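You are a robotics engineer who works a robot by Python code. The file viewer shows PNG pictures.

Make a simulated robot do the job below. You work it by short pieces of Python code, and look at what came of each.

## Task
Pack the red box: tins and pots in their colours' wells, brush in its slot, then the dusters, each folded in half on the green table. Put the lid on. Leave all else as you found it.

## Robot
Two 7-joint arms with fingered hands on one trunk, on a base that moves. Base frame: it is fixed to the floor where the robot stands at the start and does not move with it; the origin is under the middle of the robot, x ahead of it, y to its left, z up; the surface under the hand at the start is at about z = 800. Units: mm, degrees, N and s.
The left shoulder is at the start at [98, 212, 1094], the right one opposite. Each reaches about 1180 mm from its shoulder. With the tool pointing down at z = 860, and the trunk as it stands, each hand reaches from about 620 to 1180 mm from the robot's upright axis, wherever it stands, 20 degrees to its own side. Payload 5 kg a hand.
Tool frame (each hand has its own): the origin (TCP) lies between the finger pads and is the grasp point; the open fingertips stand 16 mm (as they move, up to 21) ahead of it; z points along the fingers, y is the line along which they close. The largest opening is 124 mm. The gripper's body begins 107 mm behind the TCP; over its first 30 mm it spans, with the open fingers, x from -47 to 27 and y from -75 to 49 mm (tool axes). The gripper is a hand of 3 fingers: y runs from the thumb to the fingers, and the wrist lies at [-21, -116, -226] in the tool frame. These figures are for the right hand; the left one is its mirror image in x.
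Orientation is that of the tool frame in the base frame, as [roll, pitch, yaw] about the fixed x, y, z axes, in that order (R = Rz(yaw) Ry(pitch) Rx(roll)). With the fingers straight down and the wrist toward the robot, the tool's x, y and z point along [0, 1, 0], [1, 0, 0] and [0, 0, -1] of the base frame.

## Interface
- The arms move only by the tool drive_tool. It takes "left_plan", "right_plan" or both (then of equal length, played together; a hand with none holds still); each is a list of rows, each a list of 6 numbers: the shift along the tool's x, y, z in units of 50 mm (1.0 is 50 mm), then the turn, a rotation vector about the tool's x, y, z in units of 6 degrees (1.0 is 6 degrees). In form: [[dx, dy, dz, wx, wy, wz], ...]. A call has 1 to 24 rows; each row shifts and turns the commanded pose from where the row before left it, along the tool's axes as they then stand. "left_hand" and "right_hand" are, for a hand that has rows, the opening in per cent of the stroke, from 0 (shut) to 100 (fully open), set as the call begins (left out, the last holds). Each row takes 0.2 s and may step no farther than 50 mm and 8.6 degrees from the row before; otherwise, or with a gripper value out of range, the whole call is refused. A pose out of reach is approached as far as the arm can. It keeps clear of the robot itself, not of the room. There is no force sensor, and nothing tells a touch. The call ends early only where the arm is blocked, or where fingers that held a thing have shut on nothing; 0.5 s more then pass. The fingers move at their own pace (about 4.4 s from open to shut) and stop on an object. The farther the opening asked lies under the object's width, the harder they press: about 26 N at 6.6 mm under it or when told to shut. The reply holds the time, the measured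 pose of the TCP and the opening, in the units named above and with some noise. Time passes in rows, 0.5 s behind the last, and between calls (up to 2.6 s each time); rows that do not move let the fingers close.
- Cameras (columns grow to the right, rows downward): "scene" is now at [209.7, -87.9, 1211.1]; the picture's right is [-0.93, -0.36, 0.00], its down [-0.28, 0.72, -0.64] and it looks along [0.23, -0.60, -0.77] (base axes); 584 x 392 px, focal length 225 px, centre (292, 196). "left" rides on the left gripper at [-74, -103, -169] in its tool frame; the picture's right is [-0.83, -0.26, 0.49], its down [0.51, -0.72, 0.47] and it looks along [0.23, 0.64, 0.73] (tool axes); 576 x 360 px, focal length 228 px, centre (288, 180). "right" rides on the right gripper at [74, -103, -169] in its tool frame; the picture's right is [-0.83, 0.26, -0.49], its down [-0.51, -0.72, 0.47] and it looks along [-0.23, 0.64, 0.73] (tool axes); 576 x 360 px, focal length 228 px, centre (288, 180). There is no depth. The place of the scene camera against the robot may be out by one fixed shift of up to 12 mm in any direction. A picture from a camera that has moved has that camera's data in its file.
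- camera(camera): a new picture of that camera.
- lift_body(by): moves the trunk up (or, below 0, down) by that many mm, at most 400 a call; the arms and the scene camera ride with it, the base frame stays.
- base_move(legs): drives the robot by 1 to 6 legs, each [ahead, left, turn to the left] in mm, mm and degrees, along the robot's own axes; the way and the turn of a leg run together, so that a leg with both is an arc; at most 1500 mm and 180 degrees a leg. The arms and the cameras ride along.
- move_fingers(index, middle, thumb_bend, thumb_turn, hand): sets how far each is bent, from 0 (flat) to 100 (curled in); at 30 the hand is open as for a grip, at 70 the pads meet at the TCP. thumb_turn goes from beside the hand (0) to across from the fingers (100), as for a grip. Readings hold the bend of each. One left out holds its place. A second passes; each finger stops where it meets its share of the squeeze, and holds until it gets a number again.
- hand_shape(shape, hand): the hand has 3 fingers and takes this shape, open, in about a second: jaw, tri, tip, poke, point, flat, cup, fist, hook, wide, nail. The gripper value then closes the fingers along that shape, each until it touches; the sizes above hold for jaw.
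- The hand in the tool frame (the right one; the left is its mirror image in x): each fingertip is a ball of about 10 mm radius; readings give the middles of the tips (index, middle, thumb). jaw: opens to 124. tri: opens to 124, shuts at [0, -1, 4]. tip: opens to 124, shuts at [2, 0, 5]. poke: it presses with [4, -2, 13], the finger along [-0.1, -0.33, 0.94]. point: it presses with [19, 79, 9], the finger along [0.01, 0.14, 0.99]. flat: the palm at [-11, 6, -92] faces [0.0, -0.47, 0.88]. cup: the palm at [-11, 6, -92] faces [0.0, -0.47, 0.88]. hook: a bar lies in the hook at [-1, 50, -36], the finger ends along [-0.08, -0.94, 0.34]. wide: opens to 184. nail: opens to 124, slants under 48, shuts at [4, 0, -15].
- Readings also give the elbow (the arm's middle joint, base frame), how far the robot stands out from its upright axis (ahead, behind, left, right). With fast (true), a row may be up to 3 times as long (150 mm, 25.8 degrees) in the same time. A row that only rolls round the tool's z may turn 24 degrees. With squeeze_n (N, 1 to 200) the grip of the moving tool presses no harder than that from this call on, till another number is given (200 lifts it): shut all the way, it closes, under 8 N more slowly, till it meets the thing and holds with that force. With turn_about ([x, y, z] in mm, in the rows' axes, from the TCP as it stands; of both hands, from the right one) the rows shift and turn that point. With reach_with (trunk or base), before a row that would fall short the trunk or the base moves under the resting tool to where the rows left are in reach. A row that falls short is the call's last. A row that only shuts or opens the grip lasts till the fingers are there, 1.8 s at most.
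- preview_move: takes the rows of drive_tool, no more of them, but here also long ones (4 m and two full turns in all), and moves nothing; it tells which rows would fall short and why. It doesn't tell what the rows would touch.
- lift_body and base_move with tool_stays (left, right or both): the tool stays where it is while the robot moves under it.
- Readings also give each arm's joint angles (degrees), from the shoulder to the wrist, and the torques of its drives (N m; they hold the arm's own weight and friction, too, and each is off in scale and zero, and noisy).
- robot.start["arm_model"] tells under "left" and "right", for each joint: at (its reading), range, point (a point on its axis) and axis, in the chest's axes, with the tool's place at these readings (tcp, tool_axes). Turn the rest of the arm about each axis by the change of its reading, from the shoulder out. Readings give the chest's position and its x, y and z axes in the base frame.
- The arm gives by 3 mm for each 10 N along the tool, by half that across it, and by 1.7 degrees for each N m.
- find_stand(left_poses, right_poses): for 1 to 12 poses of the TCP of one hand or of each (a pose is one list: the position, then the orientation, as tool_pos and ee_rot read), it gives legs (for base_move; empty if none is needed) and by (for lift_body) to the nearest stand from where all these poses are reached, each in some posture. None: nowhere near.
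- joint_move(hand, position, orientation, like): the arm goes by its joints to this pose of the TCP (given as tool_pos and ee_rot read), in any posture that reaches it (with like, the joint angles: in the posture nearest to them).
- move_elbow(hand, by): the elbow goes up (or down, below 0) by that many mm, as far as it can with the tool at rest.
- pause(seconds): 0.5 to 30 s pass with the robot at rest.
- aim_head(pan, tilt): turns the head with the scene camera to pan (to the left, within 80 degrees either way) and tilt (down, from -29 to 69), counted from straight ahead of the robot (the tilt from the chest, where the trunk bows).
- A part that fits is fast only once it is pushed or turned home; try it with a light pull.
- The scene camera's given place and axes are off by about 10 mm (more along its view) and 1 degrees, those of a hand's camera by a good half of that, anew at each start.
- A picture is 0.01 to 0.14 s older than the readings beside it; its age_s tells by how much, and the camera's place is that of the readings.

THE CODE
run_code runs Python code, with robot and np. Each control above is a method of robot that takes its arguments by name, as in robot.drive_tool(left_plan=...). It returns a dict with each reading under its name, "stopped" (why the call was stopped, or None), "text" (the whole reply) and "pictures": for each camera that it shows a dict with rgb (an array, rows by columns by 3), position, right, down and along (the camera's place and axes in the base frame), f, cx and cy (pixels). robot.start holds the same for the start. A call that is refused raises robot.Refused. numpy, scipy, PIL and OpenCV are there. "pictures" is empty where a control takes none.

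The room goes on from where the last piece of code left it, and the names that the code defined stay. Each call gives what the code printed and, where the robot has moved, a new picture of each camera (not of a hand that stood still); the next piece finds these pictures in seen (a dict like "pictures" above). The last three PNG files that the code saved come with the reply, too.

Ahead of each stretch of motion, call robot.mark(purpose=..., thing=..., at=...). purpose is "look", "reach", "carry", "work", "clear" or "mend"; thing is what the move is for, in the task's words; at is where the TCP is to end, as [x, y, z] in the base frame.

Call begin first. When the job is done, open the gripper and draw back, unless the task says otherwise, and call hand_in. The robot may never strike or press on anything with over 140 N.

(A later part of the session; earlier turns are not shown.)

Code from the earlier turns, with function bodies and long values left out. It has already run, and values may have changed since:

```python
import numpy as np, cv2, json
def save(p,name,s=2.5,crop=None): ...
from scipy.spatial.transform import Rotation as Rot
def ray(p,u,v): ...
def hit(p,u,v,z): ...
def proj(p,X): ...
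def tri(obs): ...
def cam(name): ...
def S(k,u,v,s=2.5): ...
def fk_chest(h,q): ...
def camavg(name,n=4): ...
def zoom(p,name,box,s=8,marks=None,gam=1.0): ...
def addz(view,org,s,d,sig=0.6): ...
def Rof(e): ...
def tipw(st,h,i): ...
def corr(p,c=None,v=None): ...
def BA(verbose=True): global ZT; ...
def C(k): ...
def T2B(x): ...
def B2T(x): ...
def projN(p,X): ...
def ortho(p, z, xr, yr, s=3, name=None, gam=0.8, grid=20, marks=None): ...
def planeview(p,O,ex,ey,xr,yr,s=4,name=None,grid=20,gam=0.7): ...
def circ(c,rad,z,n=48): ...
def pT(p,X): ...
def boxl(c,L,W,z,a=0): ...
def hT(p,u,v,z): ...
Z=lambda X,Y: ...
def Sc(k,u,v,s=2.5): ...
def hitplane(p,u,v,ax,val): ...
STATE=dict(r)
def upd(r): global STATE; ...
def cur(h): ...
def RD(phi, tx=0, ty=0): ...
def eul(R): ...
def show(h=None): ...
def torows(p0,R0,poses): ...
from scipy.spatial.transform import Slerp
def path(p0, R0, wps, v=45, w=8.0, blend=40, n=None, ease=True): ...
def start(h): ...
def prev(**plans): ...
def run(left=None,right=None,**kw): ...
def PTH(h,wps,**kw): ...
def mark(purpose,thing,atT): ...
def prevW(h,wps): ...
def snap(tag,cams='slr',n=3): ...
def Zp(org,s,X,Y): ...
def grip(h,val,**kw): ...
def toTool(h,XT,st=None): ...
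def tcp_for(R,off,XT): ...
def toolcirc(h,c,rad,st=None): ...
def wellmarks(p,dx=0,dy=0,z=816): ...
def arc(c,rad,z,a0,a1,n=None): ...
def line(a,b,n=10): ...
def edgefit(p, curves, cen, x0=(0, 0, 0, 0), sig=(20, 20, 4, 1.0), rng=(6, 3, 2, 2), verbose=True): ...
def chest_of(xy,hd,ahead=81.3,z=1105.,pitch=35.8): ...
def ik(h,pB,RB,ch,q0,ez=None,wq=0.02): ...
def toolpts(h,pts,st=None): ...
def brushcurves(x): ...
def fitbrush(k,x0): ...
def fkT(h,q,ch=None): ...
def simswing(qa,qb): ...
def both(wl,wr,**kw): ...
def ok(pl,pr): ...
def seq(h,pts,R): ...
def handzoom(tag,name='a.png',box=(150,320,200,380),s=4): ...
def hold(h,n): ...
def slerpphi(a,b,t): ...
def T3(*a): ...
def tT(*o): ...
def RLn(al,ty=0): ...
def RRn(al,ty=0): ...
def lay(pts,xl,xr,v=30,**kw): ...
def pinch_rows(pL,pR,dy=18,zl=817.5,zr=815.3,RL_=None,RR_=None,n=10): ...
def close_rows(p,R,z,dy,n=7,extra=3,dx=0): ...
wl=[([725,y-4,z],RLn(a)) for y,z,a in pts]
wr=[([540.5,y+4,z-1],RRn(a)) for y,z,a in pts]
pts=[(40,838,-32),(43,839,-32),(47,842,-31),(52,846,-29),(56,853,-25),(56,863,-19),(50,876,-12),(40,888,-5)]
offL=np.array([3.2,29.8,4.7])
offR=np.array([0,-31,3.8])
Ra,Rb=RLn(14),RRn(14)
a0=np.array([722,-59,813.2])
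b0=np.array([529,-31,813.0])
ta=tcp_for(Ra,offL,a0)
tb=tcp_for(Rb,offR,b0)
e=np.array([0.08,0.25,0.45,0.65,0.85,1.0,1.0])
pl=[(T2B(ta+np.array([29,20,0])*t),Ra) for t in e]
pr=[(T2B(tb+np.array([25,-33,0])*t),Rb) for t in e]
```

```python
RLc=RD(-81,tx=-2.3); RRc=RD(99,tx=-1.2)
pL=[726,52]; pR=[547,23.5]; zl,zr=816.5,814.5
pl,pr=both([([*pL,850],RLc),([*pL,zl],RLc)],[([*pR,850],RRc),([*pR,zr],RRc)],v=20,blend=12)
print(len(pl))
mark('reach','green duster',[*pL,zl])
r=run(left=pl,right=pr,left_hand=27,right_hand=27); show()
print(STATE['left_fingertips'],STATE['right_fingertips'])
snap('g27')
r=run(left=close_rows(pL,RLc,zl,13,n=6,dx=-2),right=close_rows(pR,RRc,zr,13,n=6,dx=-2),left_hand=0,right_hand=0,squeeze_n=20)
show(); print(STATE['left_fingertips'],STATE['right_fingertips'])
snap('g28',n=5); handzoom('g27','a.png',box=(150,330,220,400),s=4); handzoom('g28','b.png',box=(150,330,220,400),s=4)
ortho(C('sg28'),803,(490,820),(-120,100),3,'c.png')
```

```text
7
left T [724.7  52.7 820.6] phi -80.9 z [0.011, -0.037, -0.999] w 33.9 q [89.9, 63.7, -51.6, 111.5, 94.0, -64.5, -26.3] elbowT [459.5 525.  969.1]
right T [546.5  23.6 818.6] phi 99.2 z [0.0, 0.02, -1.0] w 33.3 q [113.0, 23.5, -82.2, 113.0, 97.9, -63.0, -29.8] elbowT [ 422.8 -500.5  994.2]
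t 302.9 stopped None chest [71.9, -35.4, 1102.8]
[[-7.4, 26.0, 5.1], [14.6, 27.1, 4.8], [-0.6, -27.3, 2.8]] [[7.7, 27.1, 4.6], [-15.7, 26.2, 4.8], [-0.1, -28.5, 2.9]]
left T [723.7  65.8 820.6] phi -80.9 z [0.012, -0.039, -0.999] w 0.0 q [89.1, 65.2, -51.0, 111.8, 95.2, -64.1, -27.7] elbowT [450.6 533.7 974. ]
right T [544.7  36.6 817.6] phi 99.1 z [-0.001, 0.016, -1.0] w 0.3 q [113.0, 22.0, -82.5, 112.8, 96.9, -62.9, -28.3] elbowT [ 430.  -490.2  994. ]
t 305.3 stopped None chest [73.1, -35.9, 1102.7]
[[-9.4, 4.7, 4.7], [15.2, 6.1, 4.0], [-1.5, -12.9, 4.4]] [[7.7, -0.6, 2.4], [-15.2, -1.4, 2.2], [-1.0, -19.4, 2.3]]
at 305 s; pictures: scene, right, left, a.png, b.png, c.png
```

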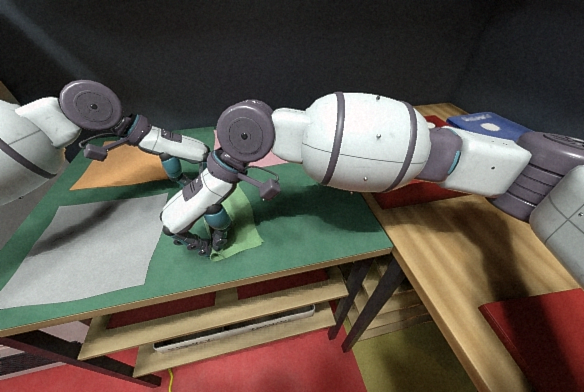

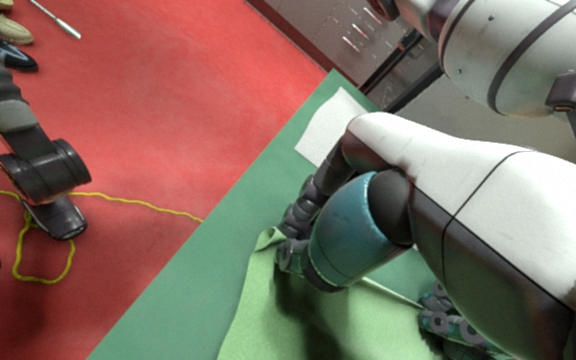

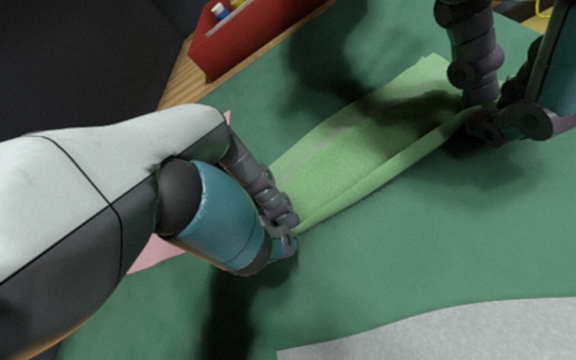

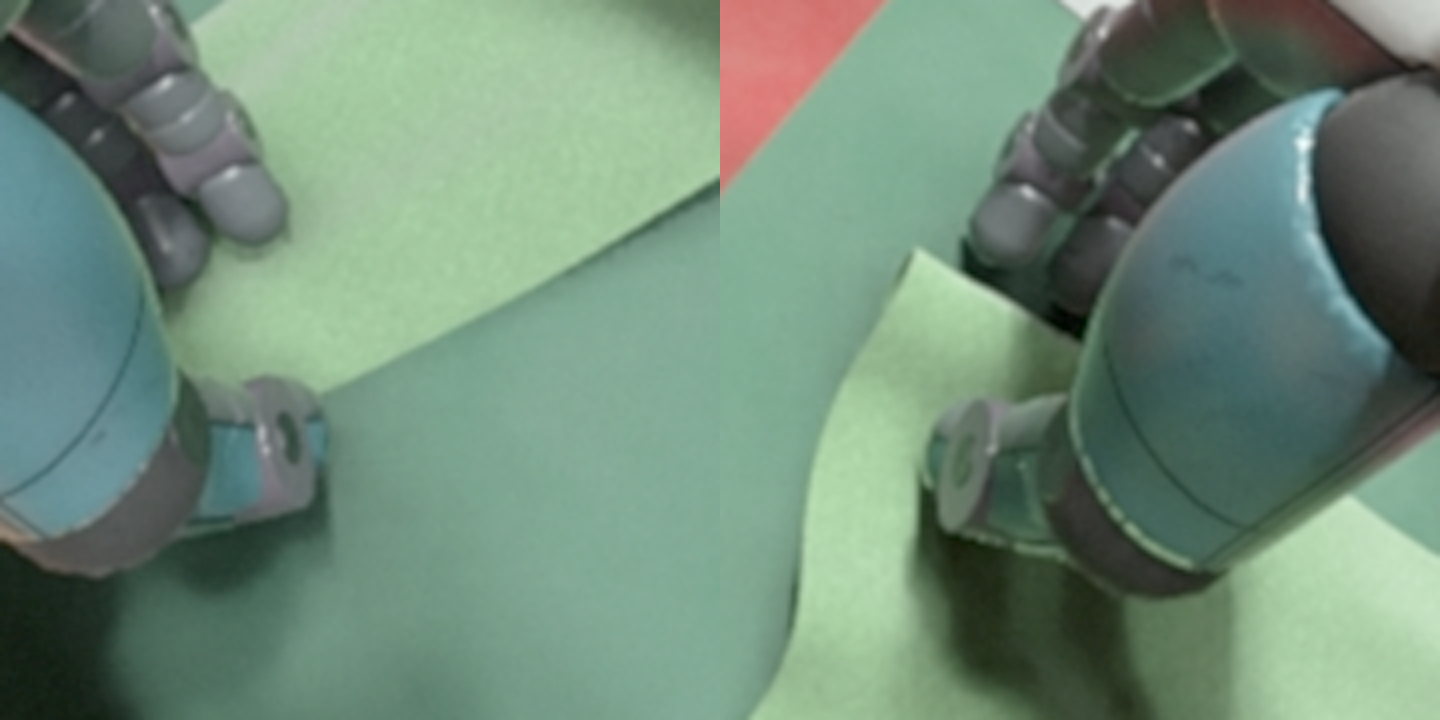

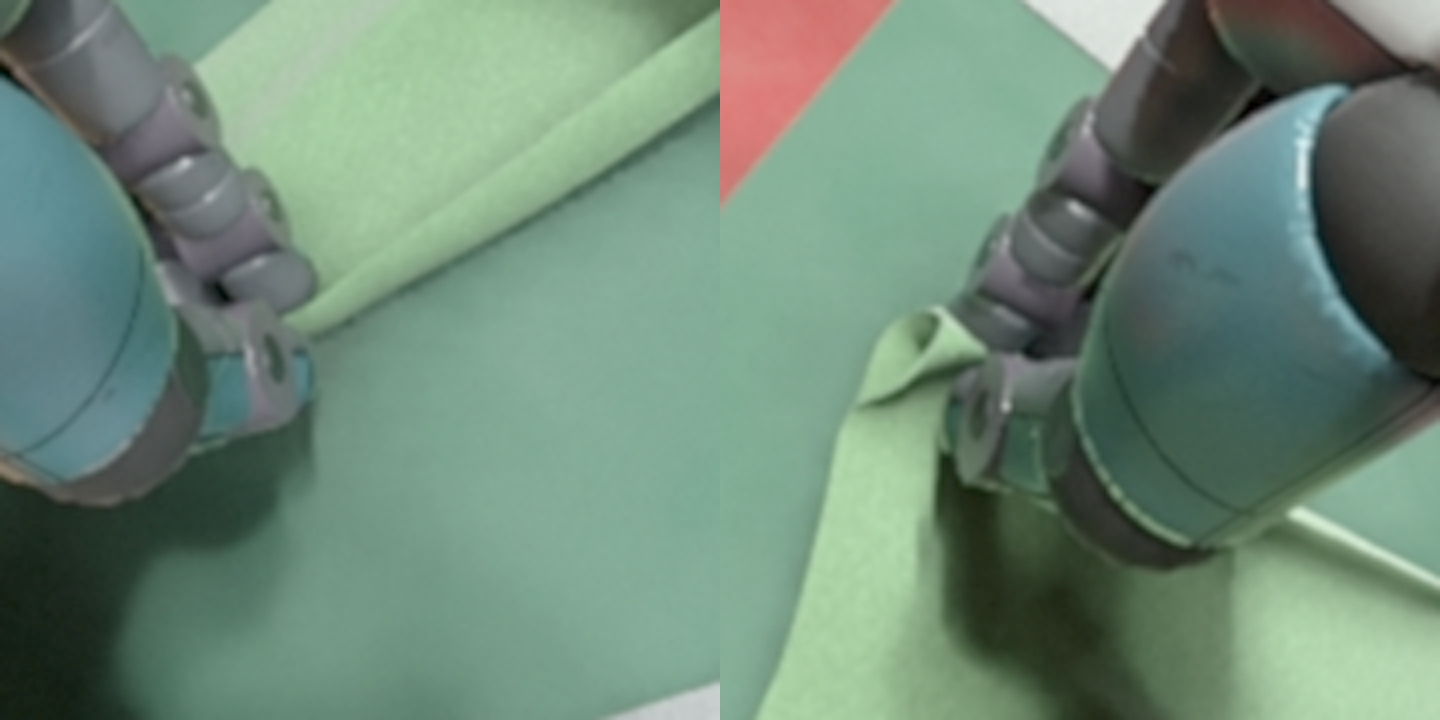

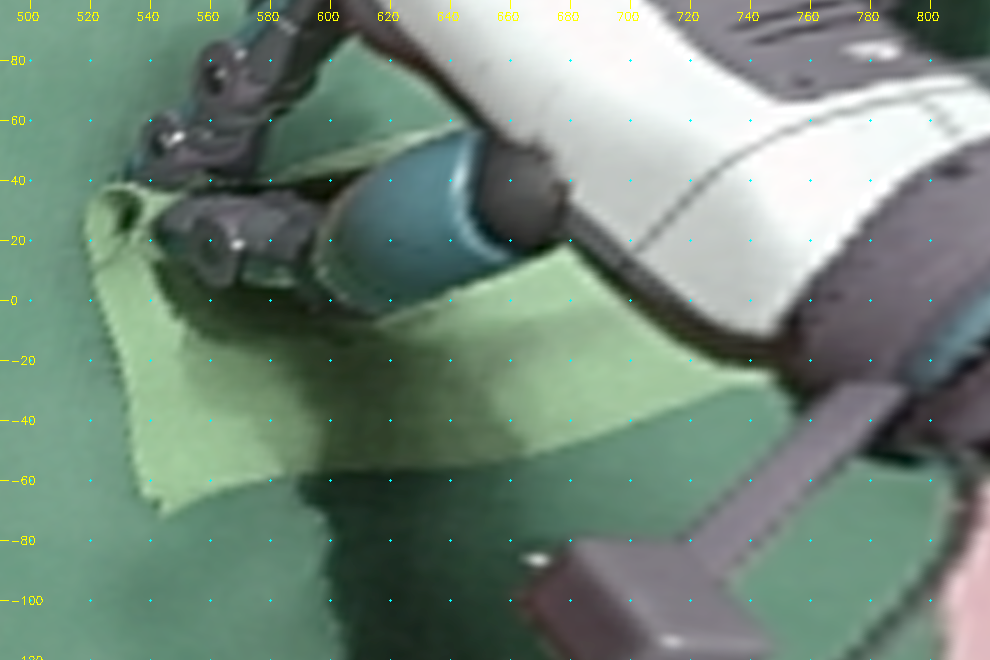

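```python
pl=seq('left',[[724,65,z] for z in (820,823,829,838,850)],RLc); pr=seq('right',[[545,36.5,z] for z in (818,821,828,837,849)],RRc)
mark('carry','green duster',[724,65,850])
r=run(left=pl,right=pr)
show(); print(STATE['left_fingertips'],STATE['right_fingertips'])
snap('g29',n=4); handzoom('g29','b.png',box=(150,330,220,400),s=4)
```

```text
left T [722.7  66.1 850.1] phi -81.0 z [0.006, -0.038, -0.999] w 0.0 q [91.0, 65.2, -49.7, 112.1, 96.5, -66.8, -26.3] elbowT [455.1 532.4 982. ]
right T [544.5  37.6 848.7] phi 99.1 z [-0.003, 0.021, -1.0] w 0.0 q [114.9, 21.9, -80.8, 113.1, 99.2, -63.9, -27.3] elbowT [ 433.3 -490.6 1010. ]
t 306.9 stopped None chest [73.2, -35.8, 1103.4]
[[-11.3, 3.8, 5.3], [16.0, 4.6, 3.9], [1.1, -6.7, 1.6]] [[7.7, -0.6, 2.4], [-14.8, -1.3, 3.1], [-0.8, -17.7, 3.8]]
at 307 s; pictures: scene, right, left, b.png
```

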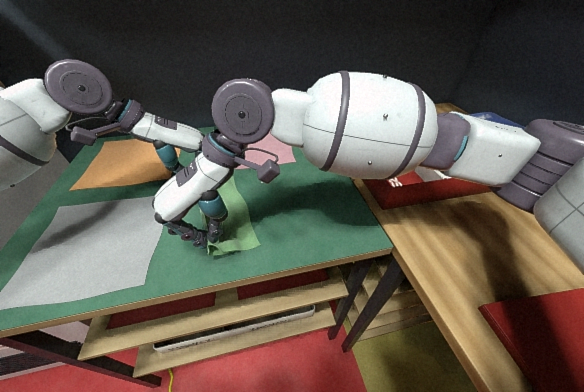

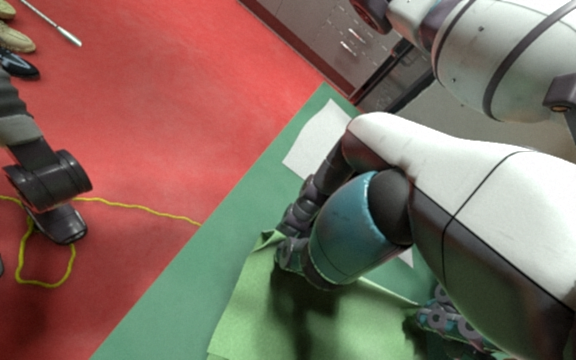

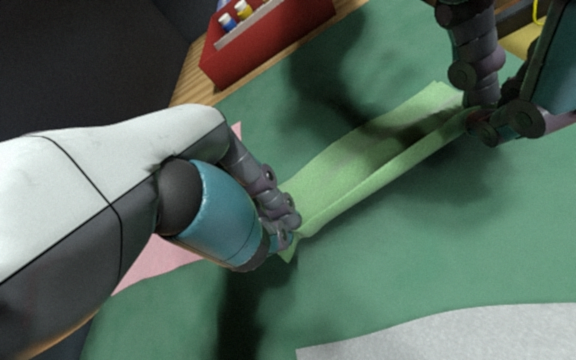

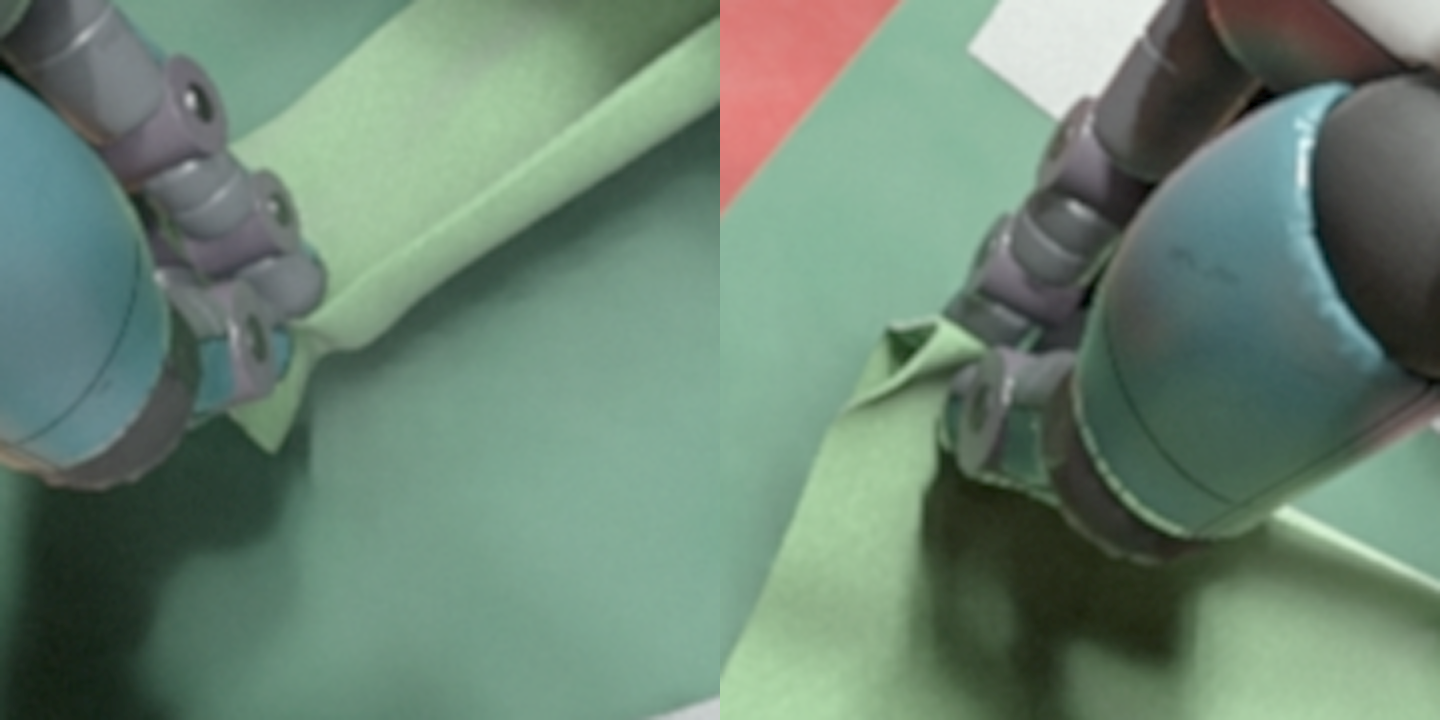

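```python
l_,r_=C('lg29'),C('rg29')
zoom(r_,'a.png',(350,260,470,360),9,gam=0.55)
zoom(C('rg28'),'b.png',(350,260,470,360),9,gam=0.55)
zoom(l_,'c.png',(255,190,365,280),10,gam=0.7)
```

```text
at 307 s; pictures: a.png, b.png, c.png
```

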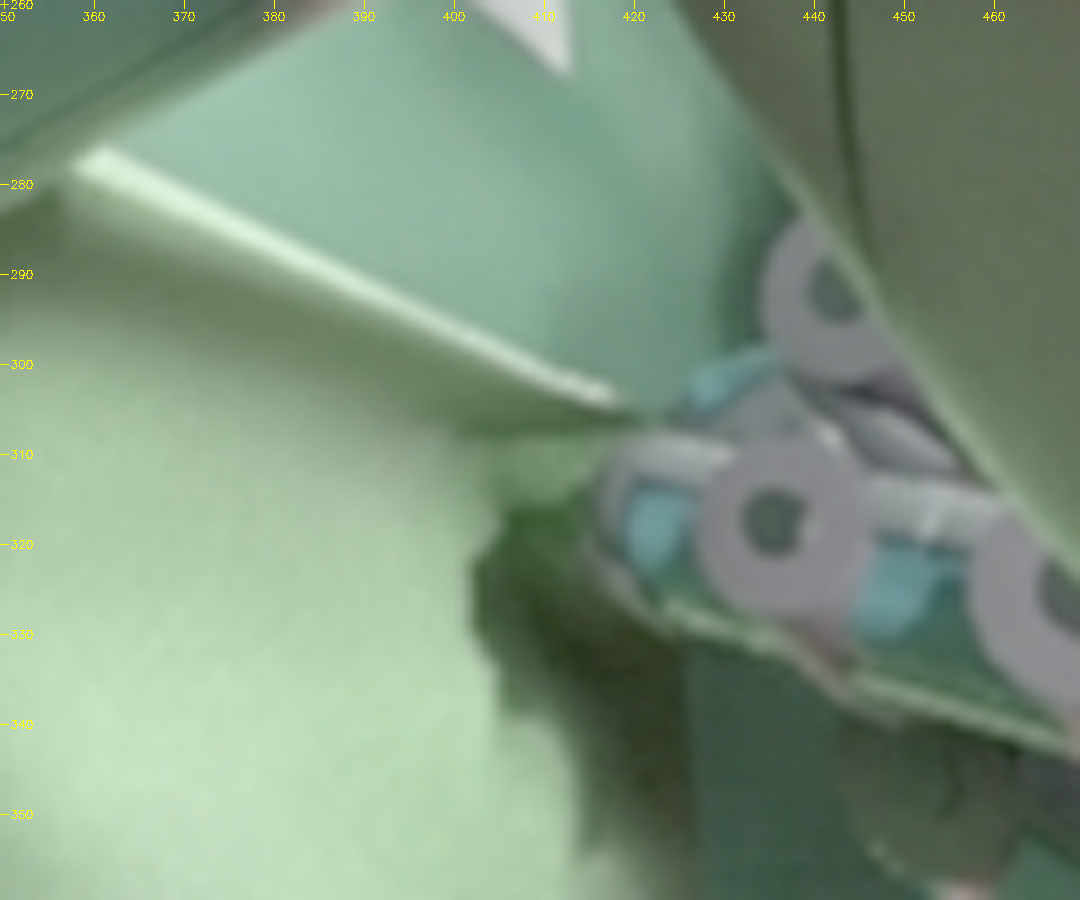

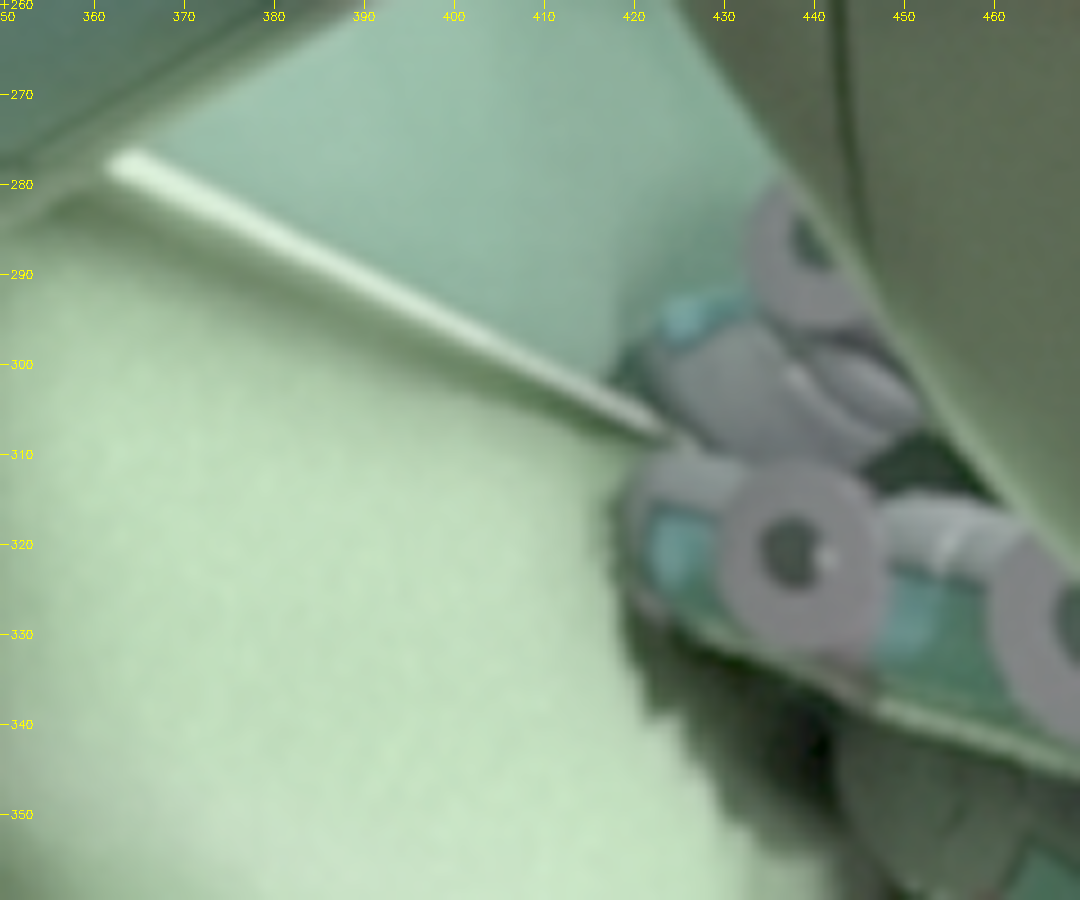

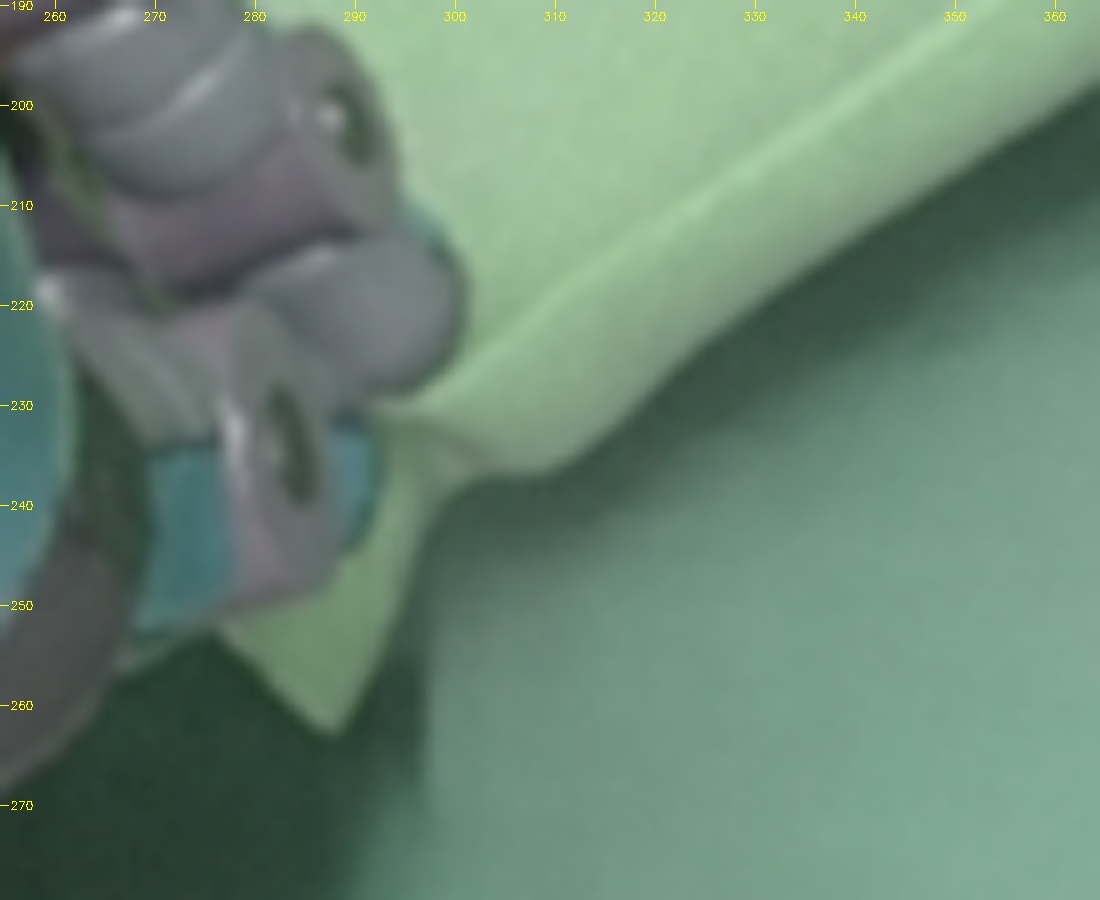

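```python
mark('mend','green duster',[724,65,816.5])
r=run(left=seq('left',[[724,65,z] for z in (842,832,826,824.5)],RLc),right=seq('right',[[545,36.5,z] for z in (844,838,834,832)],RRc))
r=run(left=seq('left',[[724,65,824.5],[724.2,64,824.5],[724.4,62.5,824.5],[724.6,61,824],[724.6,61,820],[724.6,61,816.5]],RLc),left_hand=19)
show('left'); print(STATE['left_fingertips'])
snap('g30',n=3)
r=run(left=close_rows([724.6,61],RLc,816.5,12,n=4,dx=-2),left_hand=0,squeeze_n=14)
show('left'); print(STATE['left_fingertips'])
snap('g31',n=4); handzoom('g30','a.png',box=(190,350,250,480),s=3); handzoom('g31','b.png',box=(190,350,250,480),s=3)
```

```text
left T [723.9  62.1 820.5] phi -80.9 z [0.008, -0.036, -0.999] w 24.9 q [89.7, 64.8, -51.6, 111.7, 95.0, -64.3, -27.2] elbowT [454.3 531.1 974.1]
t 310.8 stopped None chest [73.0, -35.5, 1102.8]
[[-9.3, 22.5, 5.4], [16.1, 21.1, 5.1], [-0.3, -22.6, 3.7]]
left T [721.7  72.5 820.8] phi -80.9 z [0.008, -0.039, -0.999] w 0.0 q [88.9, 66.2, -51.0, 112.0, 96.0, -63.8, -28.2] elbowT [445.9 538.7 977. ]
t 312.6 stopped None chest [72.9, -35.9, 1102.9]
[[-9.4, 6.6, 6.2], [16.6, 13.0, 3.9], [-0.3, -11.9, 4.1]]
at 313 s; pictures: scene, right, left, a.png, b.png
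```

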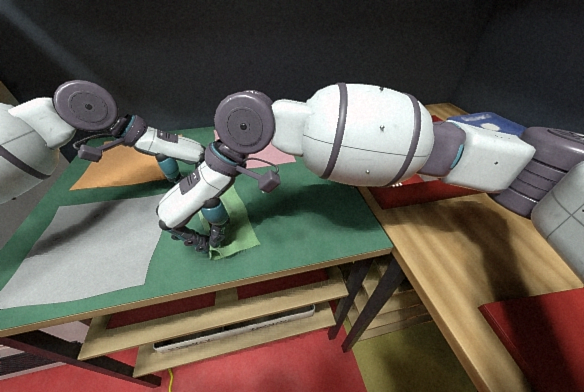

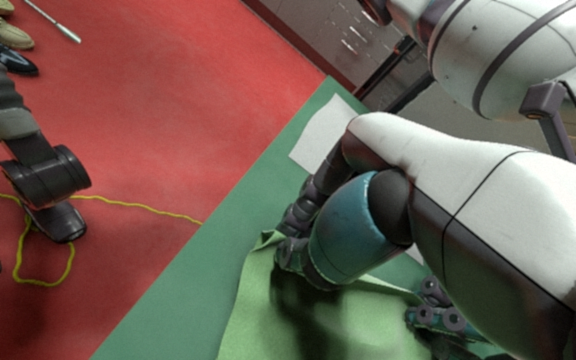

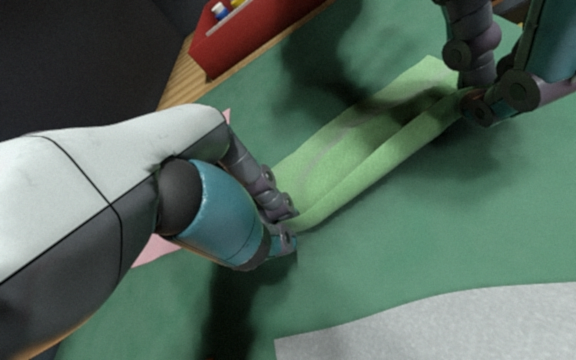

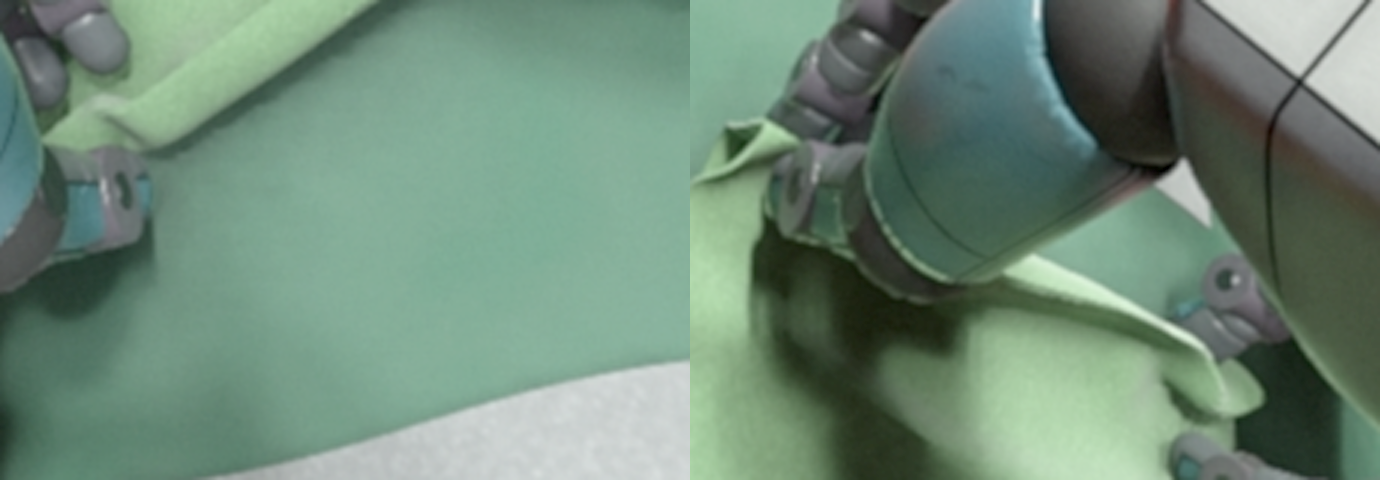

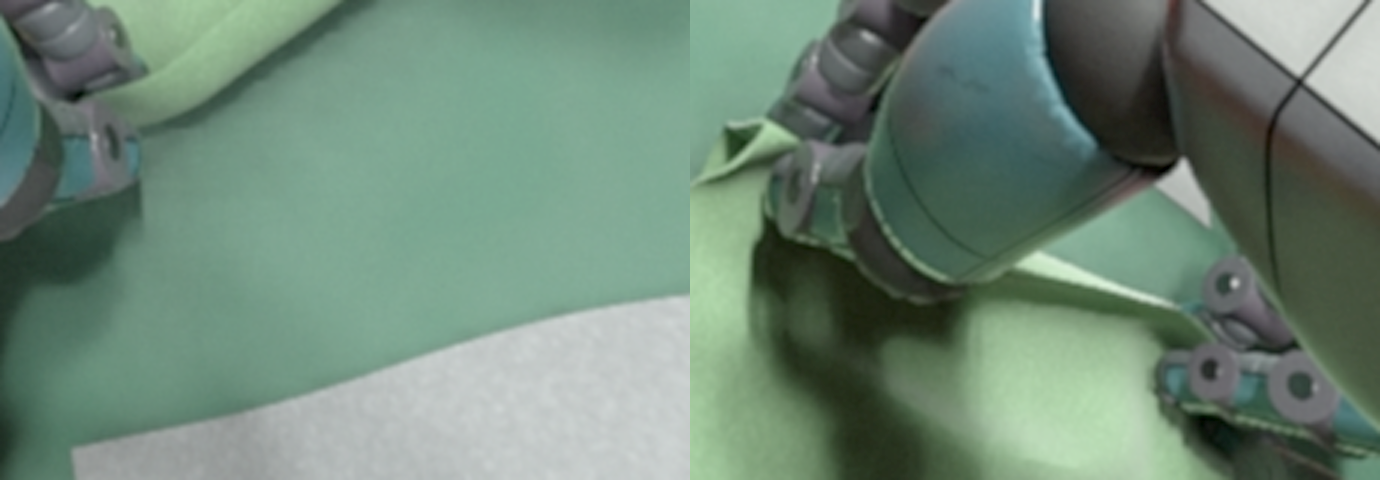

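```python
a0=B2T(start('left')[0]); b0=B2T(start('right')[0]); print(a0,b0,np.linalg.norm((a0-b0)[:2]))
def pair(cx,cy,z,ang,al,sep=180.5,dyl=0,dyr=0,tl=0,tr=0):
    d=np.array([np.cos(np.radians(ang)),np.sin(np.radians(ang)),0])*sep/2; c=np.array([cx,cy,z])
    return (c+d+[0,dyl,0],RD(-90+ang,tx=al+tl)),(c-d+[0,dyr,0],RD(90+ang,tx=-al+tr))
W=[((a0+[0,0,16]),RLc),],[((b0+[0,0,1]),RRc),]
for args in [(634,45,880,9,0),(650,-20,960,5,0),(700,-200,988,0,0),(712,-290,988,0,0)]:
    l,r_=pair(*args,dyl=0,dyr=0); W[0].append(l); W[1].append(r_)
pl=PTH('left',W[0],v=32,blend=25); 
# right: same progress as the left
def follow(pl,wl,wr,h0):
    # map the left path's rows to the right by nearest parameter on the waypoint polyline
    A=[h0[0]]+[np.array(w[0],float) for w in wl]; B=[h0[1]]+[np.array(w[0],float) for w in wr]
    Rb=Rot.from_matrix([start('right')[1]]+[w[1] for w in wr]); sl=Slerp(range(len(B)),Rb)
    u=np.linspace(0,len(A)-1,2000); PA=np.stack([np.interp(u,range(len(A)),np.array(A)[:,k]) for k in range(3)],1); PB=np.stack([np.interp(u,range(len(A)),np.array(B)[:,k]) for k in range(3)],1)
    out=[];i0=0
    for p,_ in pl:
        q=B2T(p); i=i0+np.argmin(np.linalg.norm(PA[i0:]-q,axis=1)); i0=i
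        out.append((T2B(PB[i]+(q-PA[i])),sl(u[i]).as_matrix()))
    return out
pr=follow(pl,W[0],W[1],(a0,b0))
print(len(pl),[round(float(np.linalg.norm(a[0]-b[0]))) for a,b in zip(pl,pr)])
if ok(pl,pr):
    mark('carry','green duster',W[0][-1][0])
    r=run(left=pl,right=pr)
    show(); print(STATE['left_fingertips'],STATE['right_fingertips'])
```

```text
[722.6  73.  816.5] [545.   36.5 832. ] 181.31191356333983
16 [181, 181, 180, 180, 180, 180, 180, 180, 180, 180, 180, 180, 181, 181, 181, 181]
left T [ 802.  -289.1  988.1] phi -89.8 z [-0.004, 0.003, -1.0] w 0.0 q [117.6, 19.8, -59.5, 76.0, 88.7, -80.3, -21.6] elbowT [ 628.   184.  1041.1]
right T [ 621.9 -290.   988.4] phi 90.1 z [-0.002, -0.0, -1.0] w 0.0 q [121.1, 46.5, -68.2, 100.8, 118.5, -84.4, -48.4] elbowT [ 293.4 -636.3 1073. ]
t 316.3 stopped None chest [74.0, -35.8, 1101.5]
[[-8.4, 7.2, 5.8], [15.9, 11.0, 4.0], [0.4, -11.1, 3.5]] [[7.7, -0.6, 2.4], [-14.8, -1.3, 3.1], [-0.8, -17.7, 3.8]]
at 316 s; pictures: scene, right, left
```

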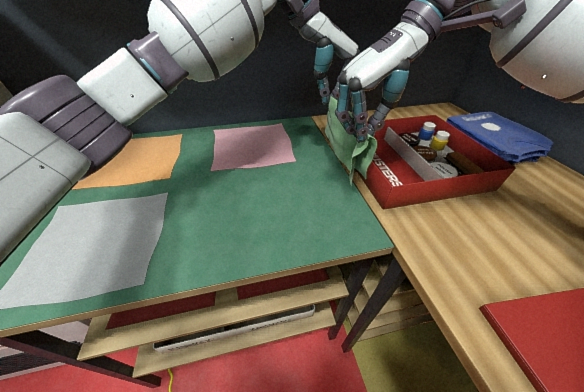

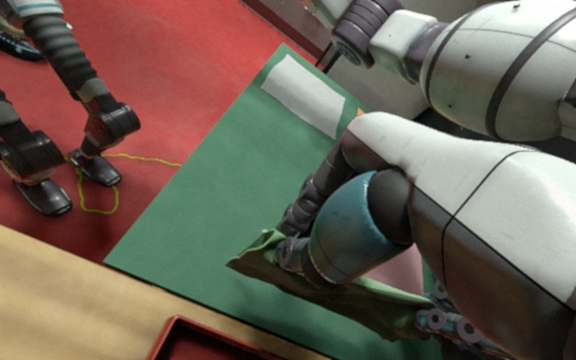

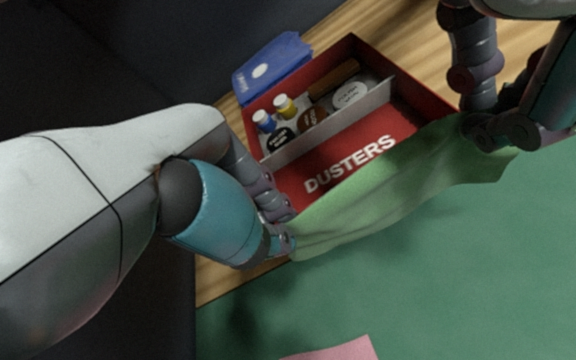

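```python
snap('g32',n=5)
s_,l_,r_=C('sg32'),C('lg32'),C('rg32')
def boxlines(p,dx=0,dy=0):
    out=[]
    for pts in ([(571,-364,875),(869.5,-366.5,875),(867,-693,875),(568.5,-690.5,875),(571,-364,875)],[(573,-523.5,852),(867,-526,852)]):
        q=np.array(pts,float)+[dx,dy,0]; q=np.vstack([np.linspace(q[i],q[i+1],10) for i in range(len(q)-1)])
        out.append(projN(p,np.array([T2B(a) for a in q])))
    return out
zoom(s_,'a.png',(310,80,530,220),6,gam=0.7,marks=boxlines(s_))
zoom(l_,'b.png',(220,20,540,290),4,gam=0.8,marks=boxlines(l_))
zoom(r_,'c.png',(130,210,460,360),4,gam=0.5,marks=boxlines(r_))
```

```text
at 317 s; pictures: a.png, b.png, c.png
```

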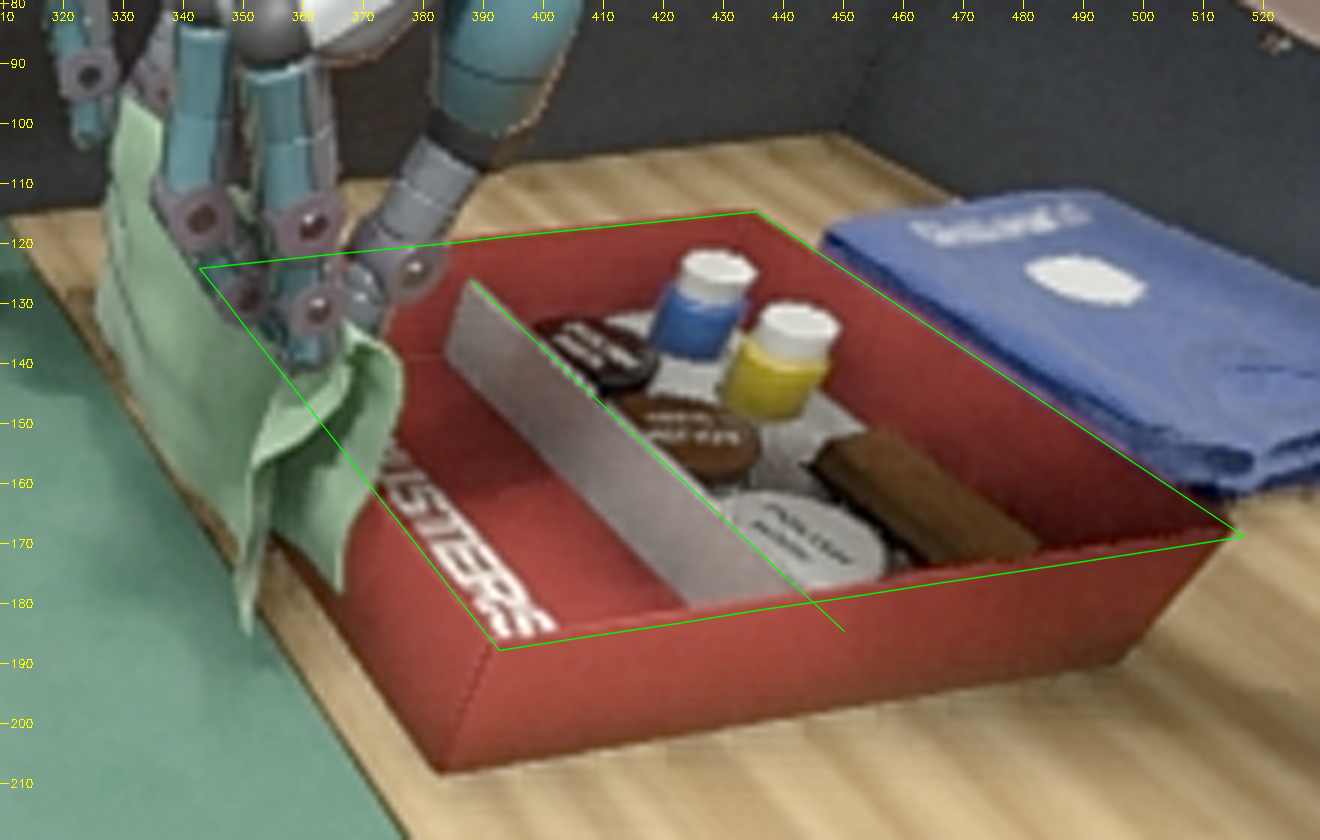

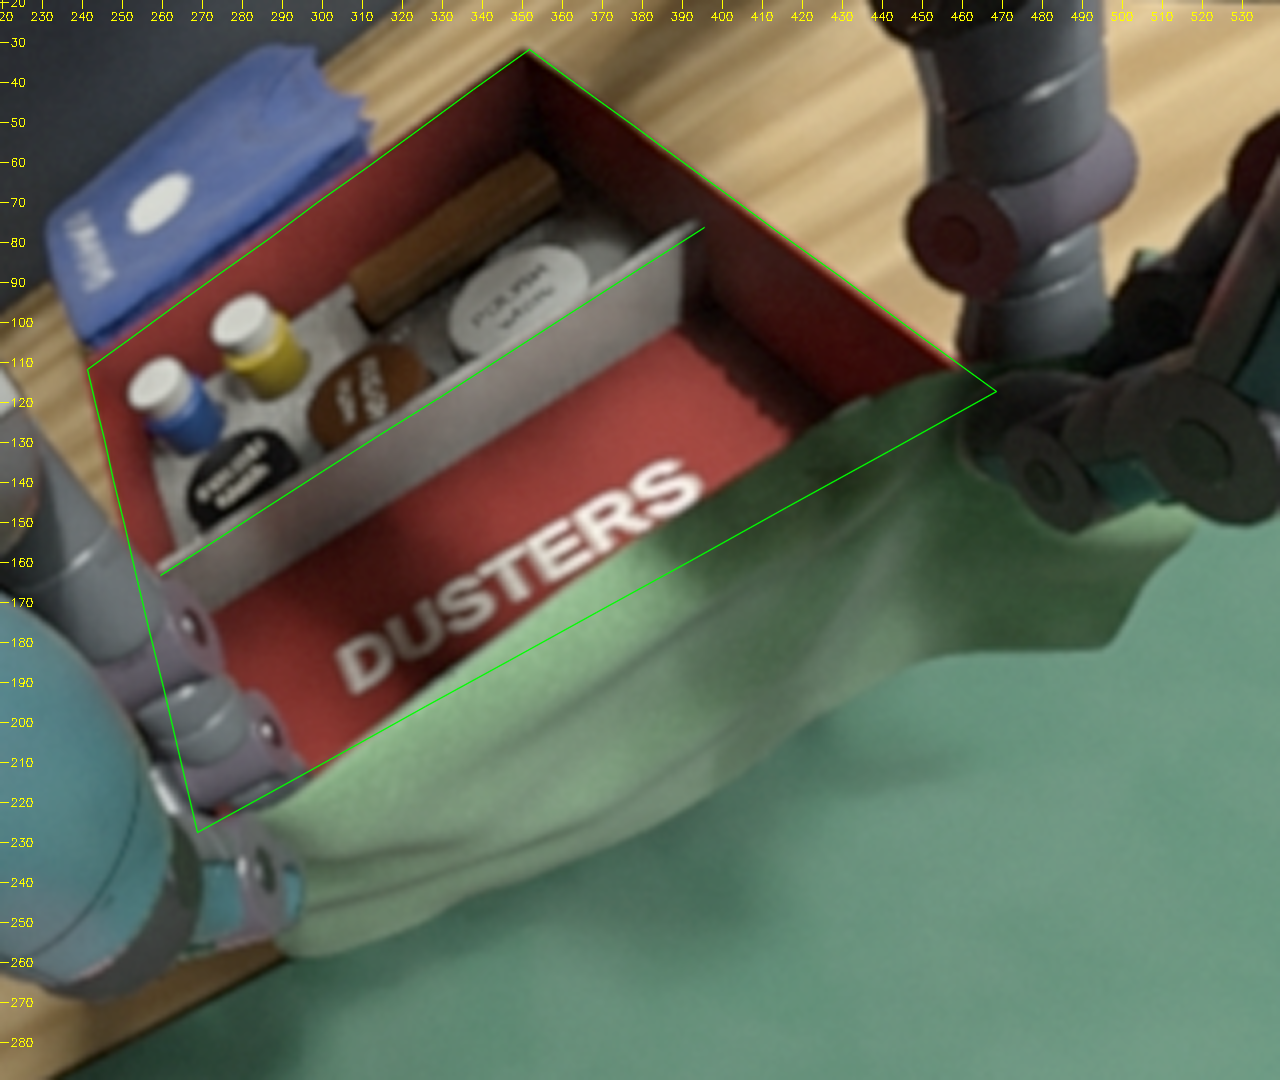

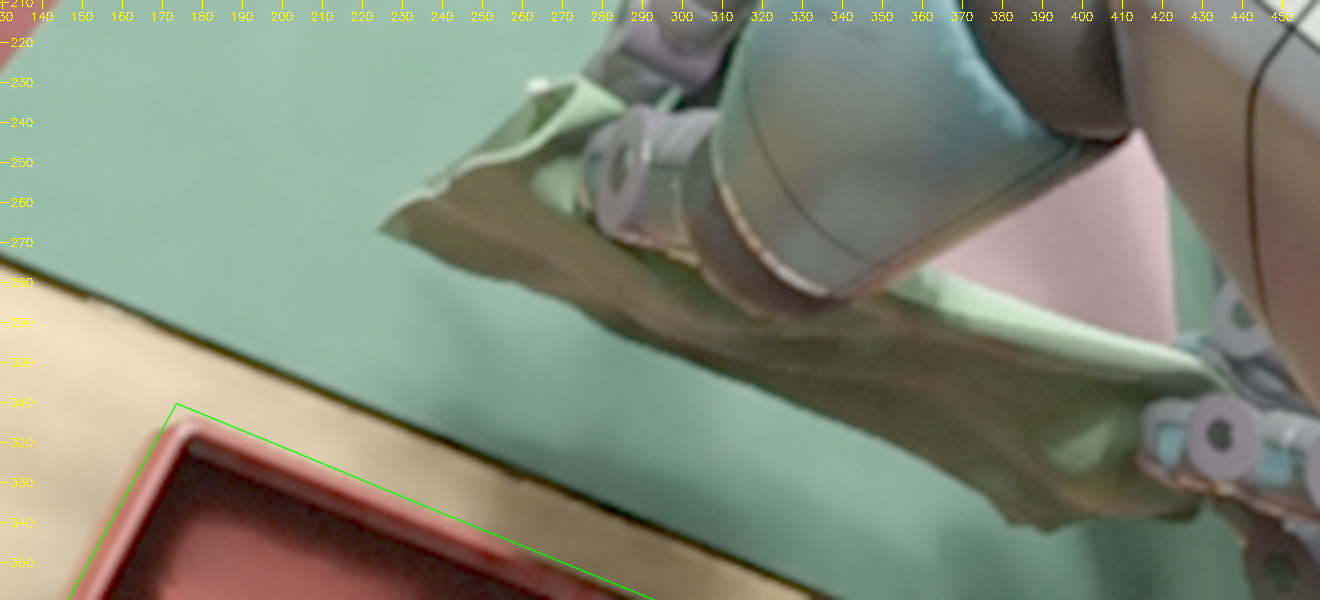

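```python
print('back near',tT((s_,350.5,185.5),(l_,497,181)))
print('front near',tT((s_,366.3,178.5),(r_,224,267)))
print('far?',tT((s_,325.5,131),(l_,290,257)),[hT(r_,385,341,z) for z in (890,870)],[hT(r_,428,339,z) for z in (930,890,870)])
def into_box(xl,xr,zend=864,yend=-486,z0=985,dyr=-4):
    pts=[(-345,z0-3,0),(-405,z0-22,0),(-450,zend+45,2),(-474,zend+14,3),(yend,zend,3)]
    wl=[([xl,y,z],RLn(a)) for y,z,a in pts]; wr=[([xr,y+dyr,z],RRn(a)) for y,z,a in pts]
    return both(wl,wr,v=24,blend=20)
pl,pr=into_box(803,622.5); print(len(pl)); x=prev(left=pl,right=pr)
```

```text
back near (array([ 603.1, -281.8,  869.6]), [0.5, 1.0])
front near (array([ 596.7, -311.3,  889.2]), [0.2, 0.5])
far? (array([ 852.4, -308.8,  868.4]), [1.1, 2.5]) [array([ 839.7, -310.1,  890. ]), array([ 861.6, -304.3,  870. ])] [array([ 872.5, -296.9,  930. ]), array([ 929.9, -280.9,  890. ]), array([ 958.6, -272.9,  870. ])]
12
every row is in reach
left fingertips at the last pose, as now bent (base frame): [[692.0, -628.0, 858.0], [715.0, -636.0, 860.0], [705.0, -612.0, 861.0]]
right fingertips at the last pose, as now bent (base frame): [[516.0, -594.0, 862.0], [538.0, -599.0, 862.0], [521.0, -612.0, 861.0]]
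at 317 s; pictures: scene
```

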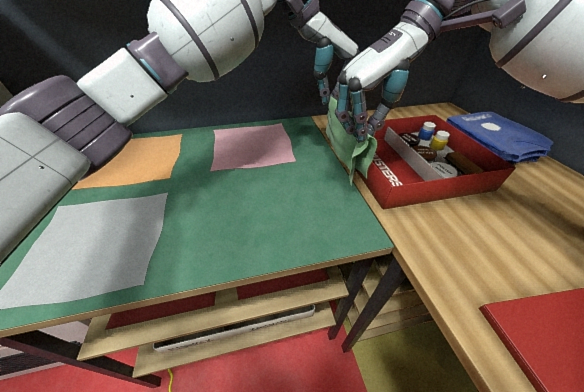

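```python
def into_box(xl,xr,zend=858,yend=-486,z0=962,dyr=1):
    pts=[(-345,z0,0),(-405,z0-14,0),(-450,zend+45,2),(-474,zend+14,3),(yend,zend,3)]
    wl=[([xl,y,z],RLn(a)) for y,z,a in pts]; wr=[([xr,y+dyr,z],RRn(a)) for y,z,a in pts]
    return both(wl,wr,v=22,blend=20)
pl,pr=into_box(800,619.5); print(len(pl))
mark('carry','green duster',[800,-486,858])
r=run(left=pl,right=pr)
show(); print(STATE['left_fingertips'],STATE['right_fingertips'])
snap('g33',n=4); handzoom('g33','a.png',box=(60,360,180,576),s=2)
zoom(C('sg33'),'b.png',(320,80,530,220),6,gam=0.7)
```

```text
13
left T [ 799.8 -485.   858.7] phi -90.0 z [-0.0, 0.051, -0.999] w 0.0 q [118.6, -3.0, -72.2, 46.9, 88.0, -67.7, -29.1] elbowT [ 592.    -5.9 1039.9]
right T [ 619.6 -485.   858.4] phi 90.2 z [0.003, 0.047, -0.999] w 0.0 q [110.4, 57.3, -68.8, 87.9, 119.8, -87.6, -75.4] elbowT [ 205.9 -674.9 1026. ]
t 320.3 stopped None chest [74.1, -35.6, 1101.7]
[[-8.4, 7.2, 5.8], [15.9, 11.0, 4.0], [0.4, -11.1, 3.5]] [[7.7, -0.6, 2.4], [-14.8, -1.3, 3.1], [-0.8, -17.7, 3.8]]
at 320 s; pictures: scene, right, left, a.png, b.png
```

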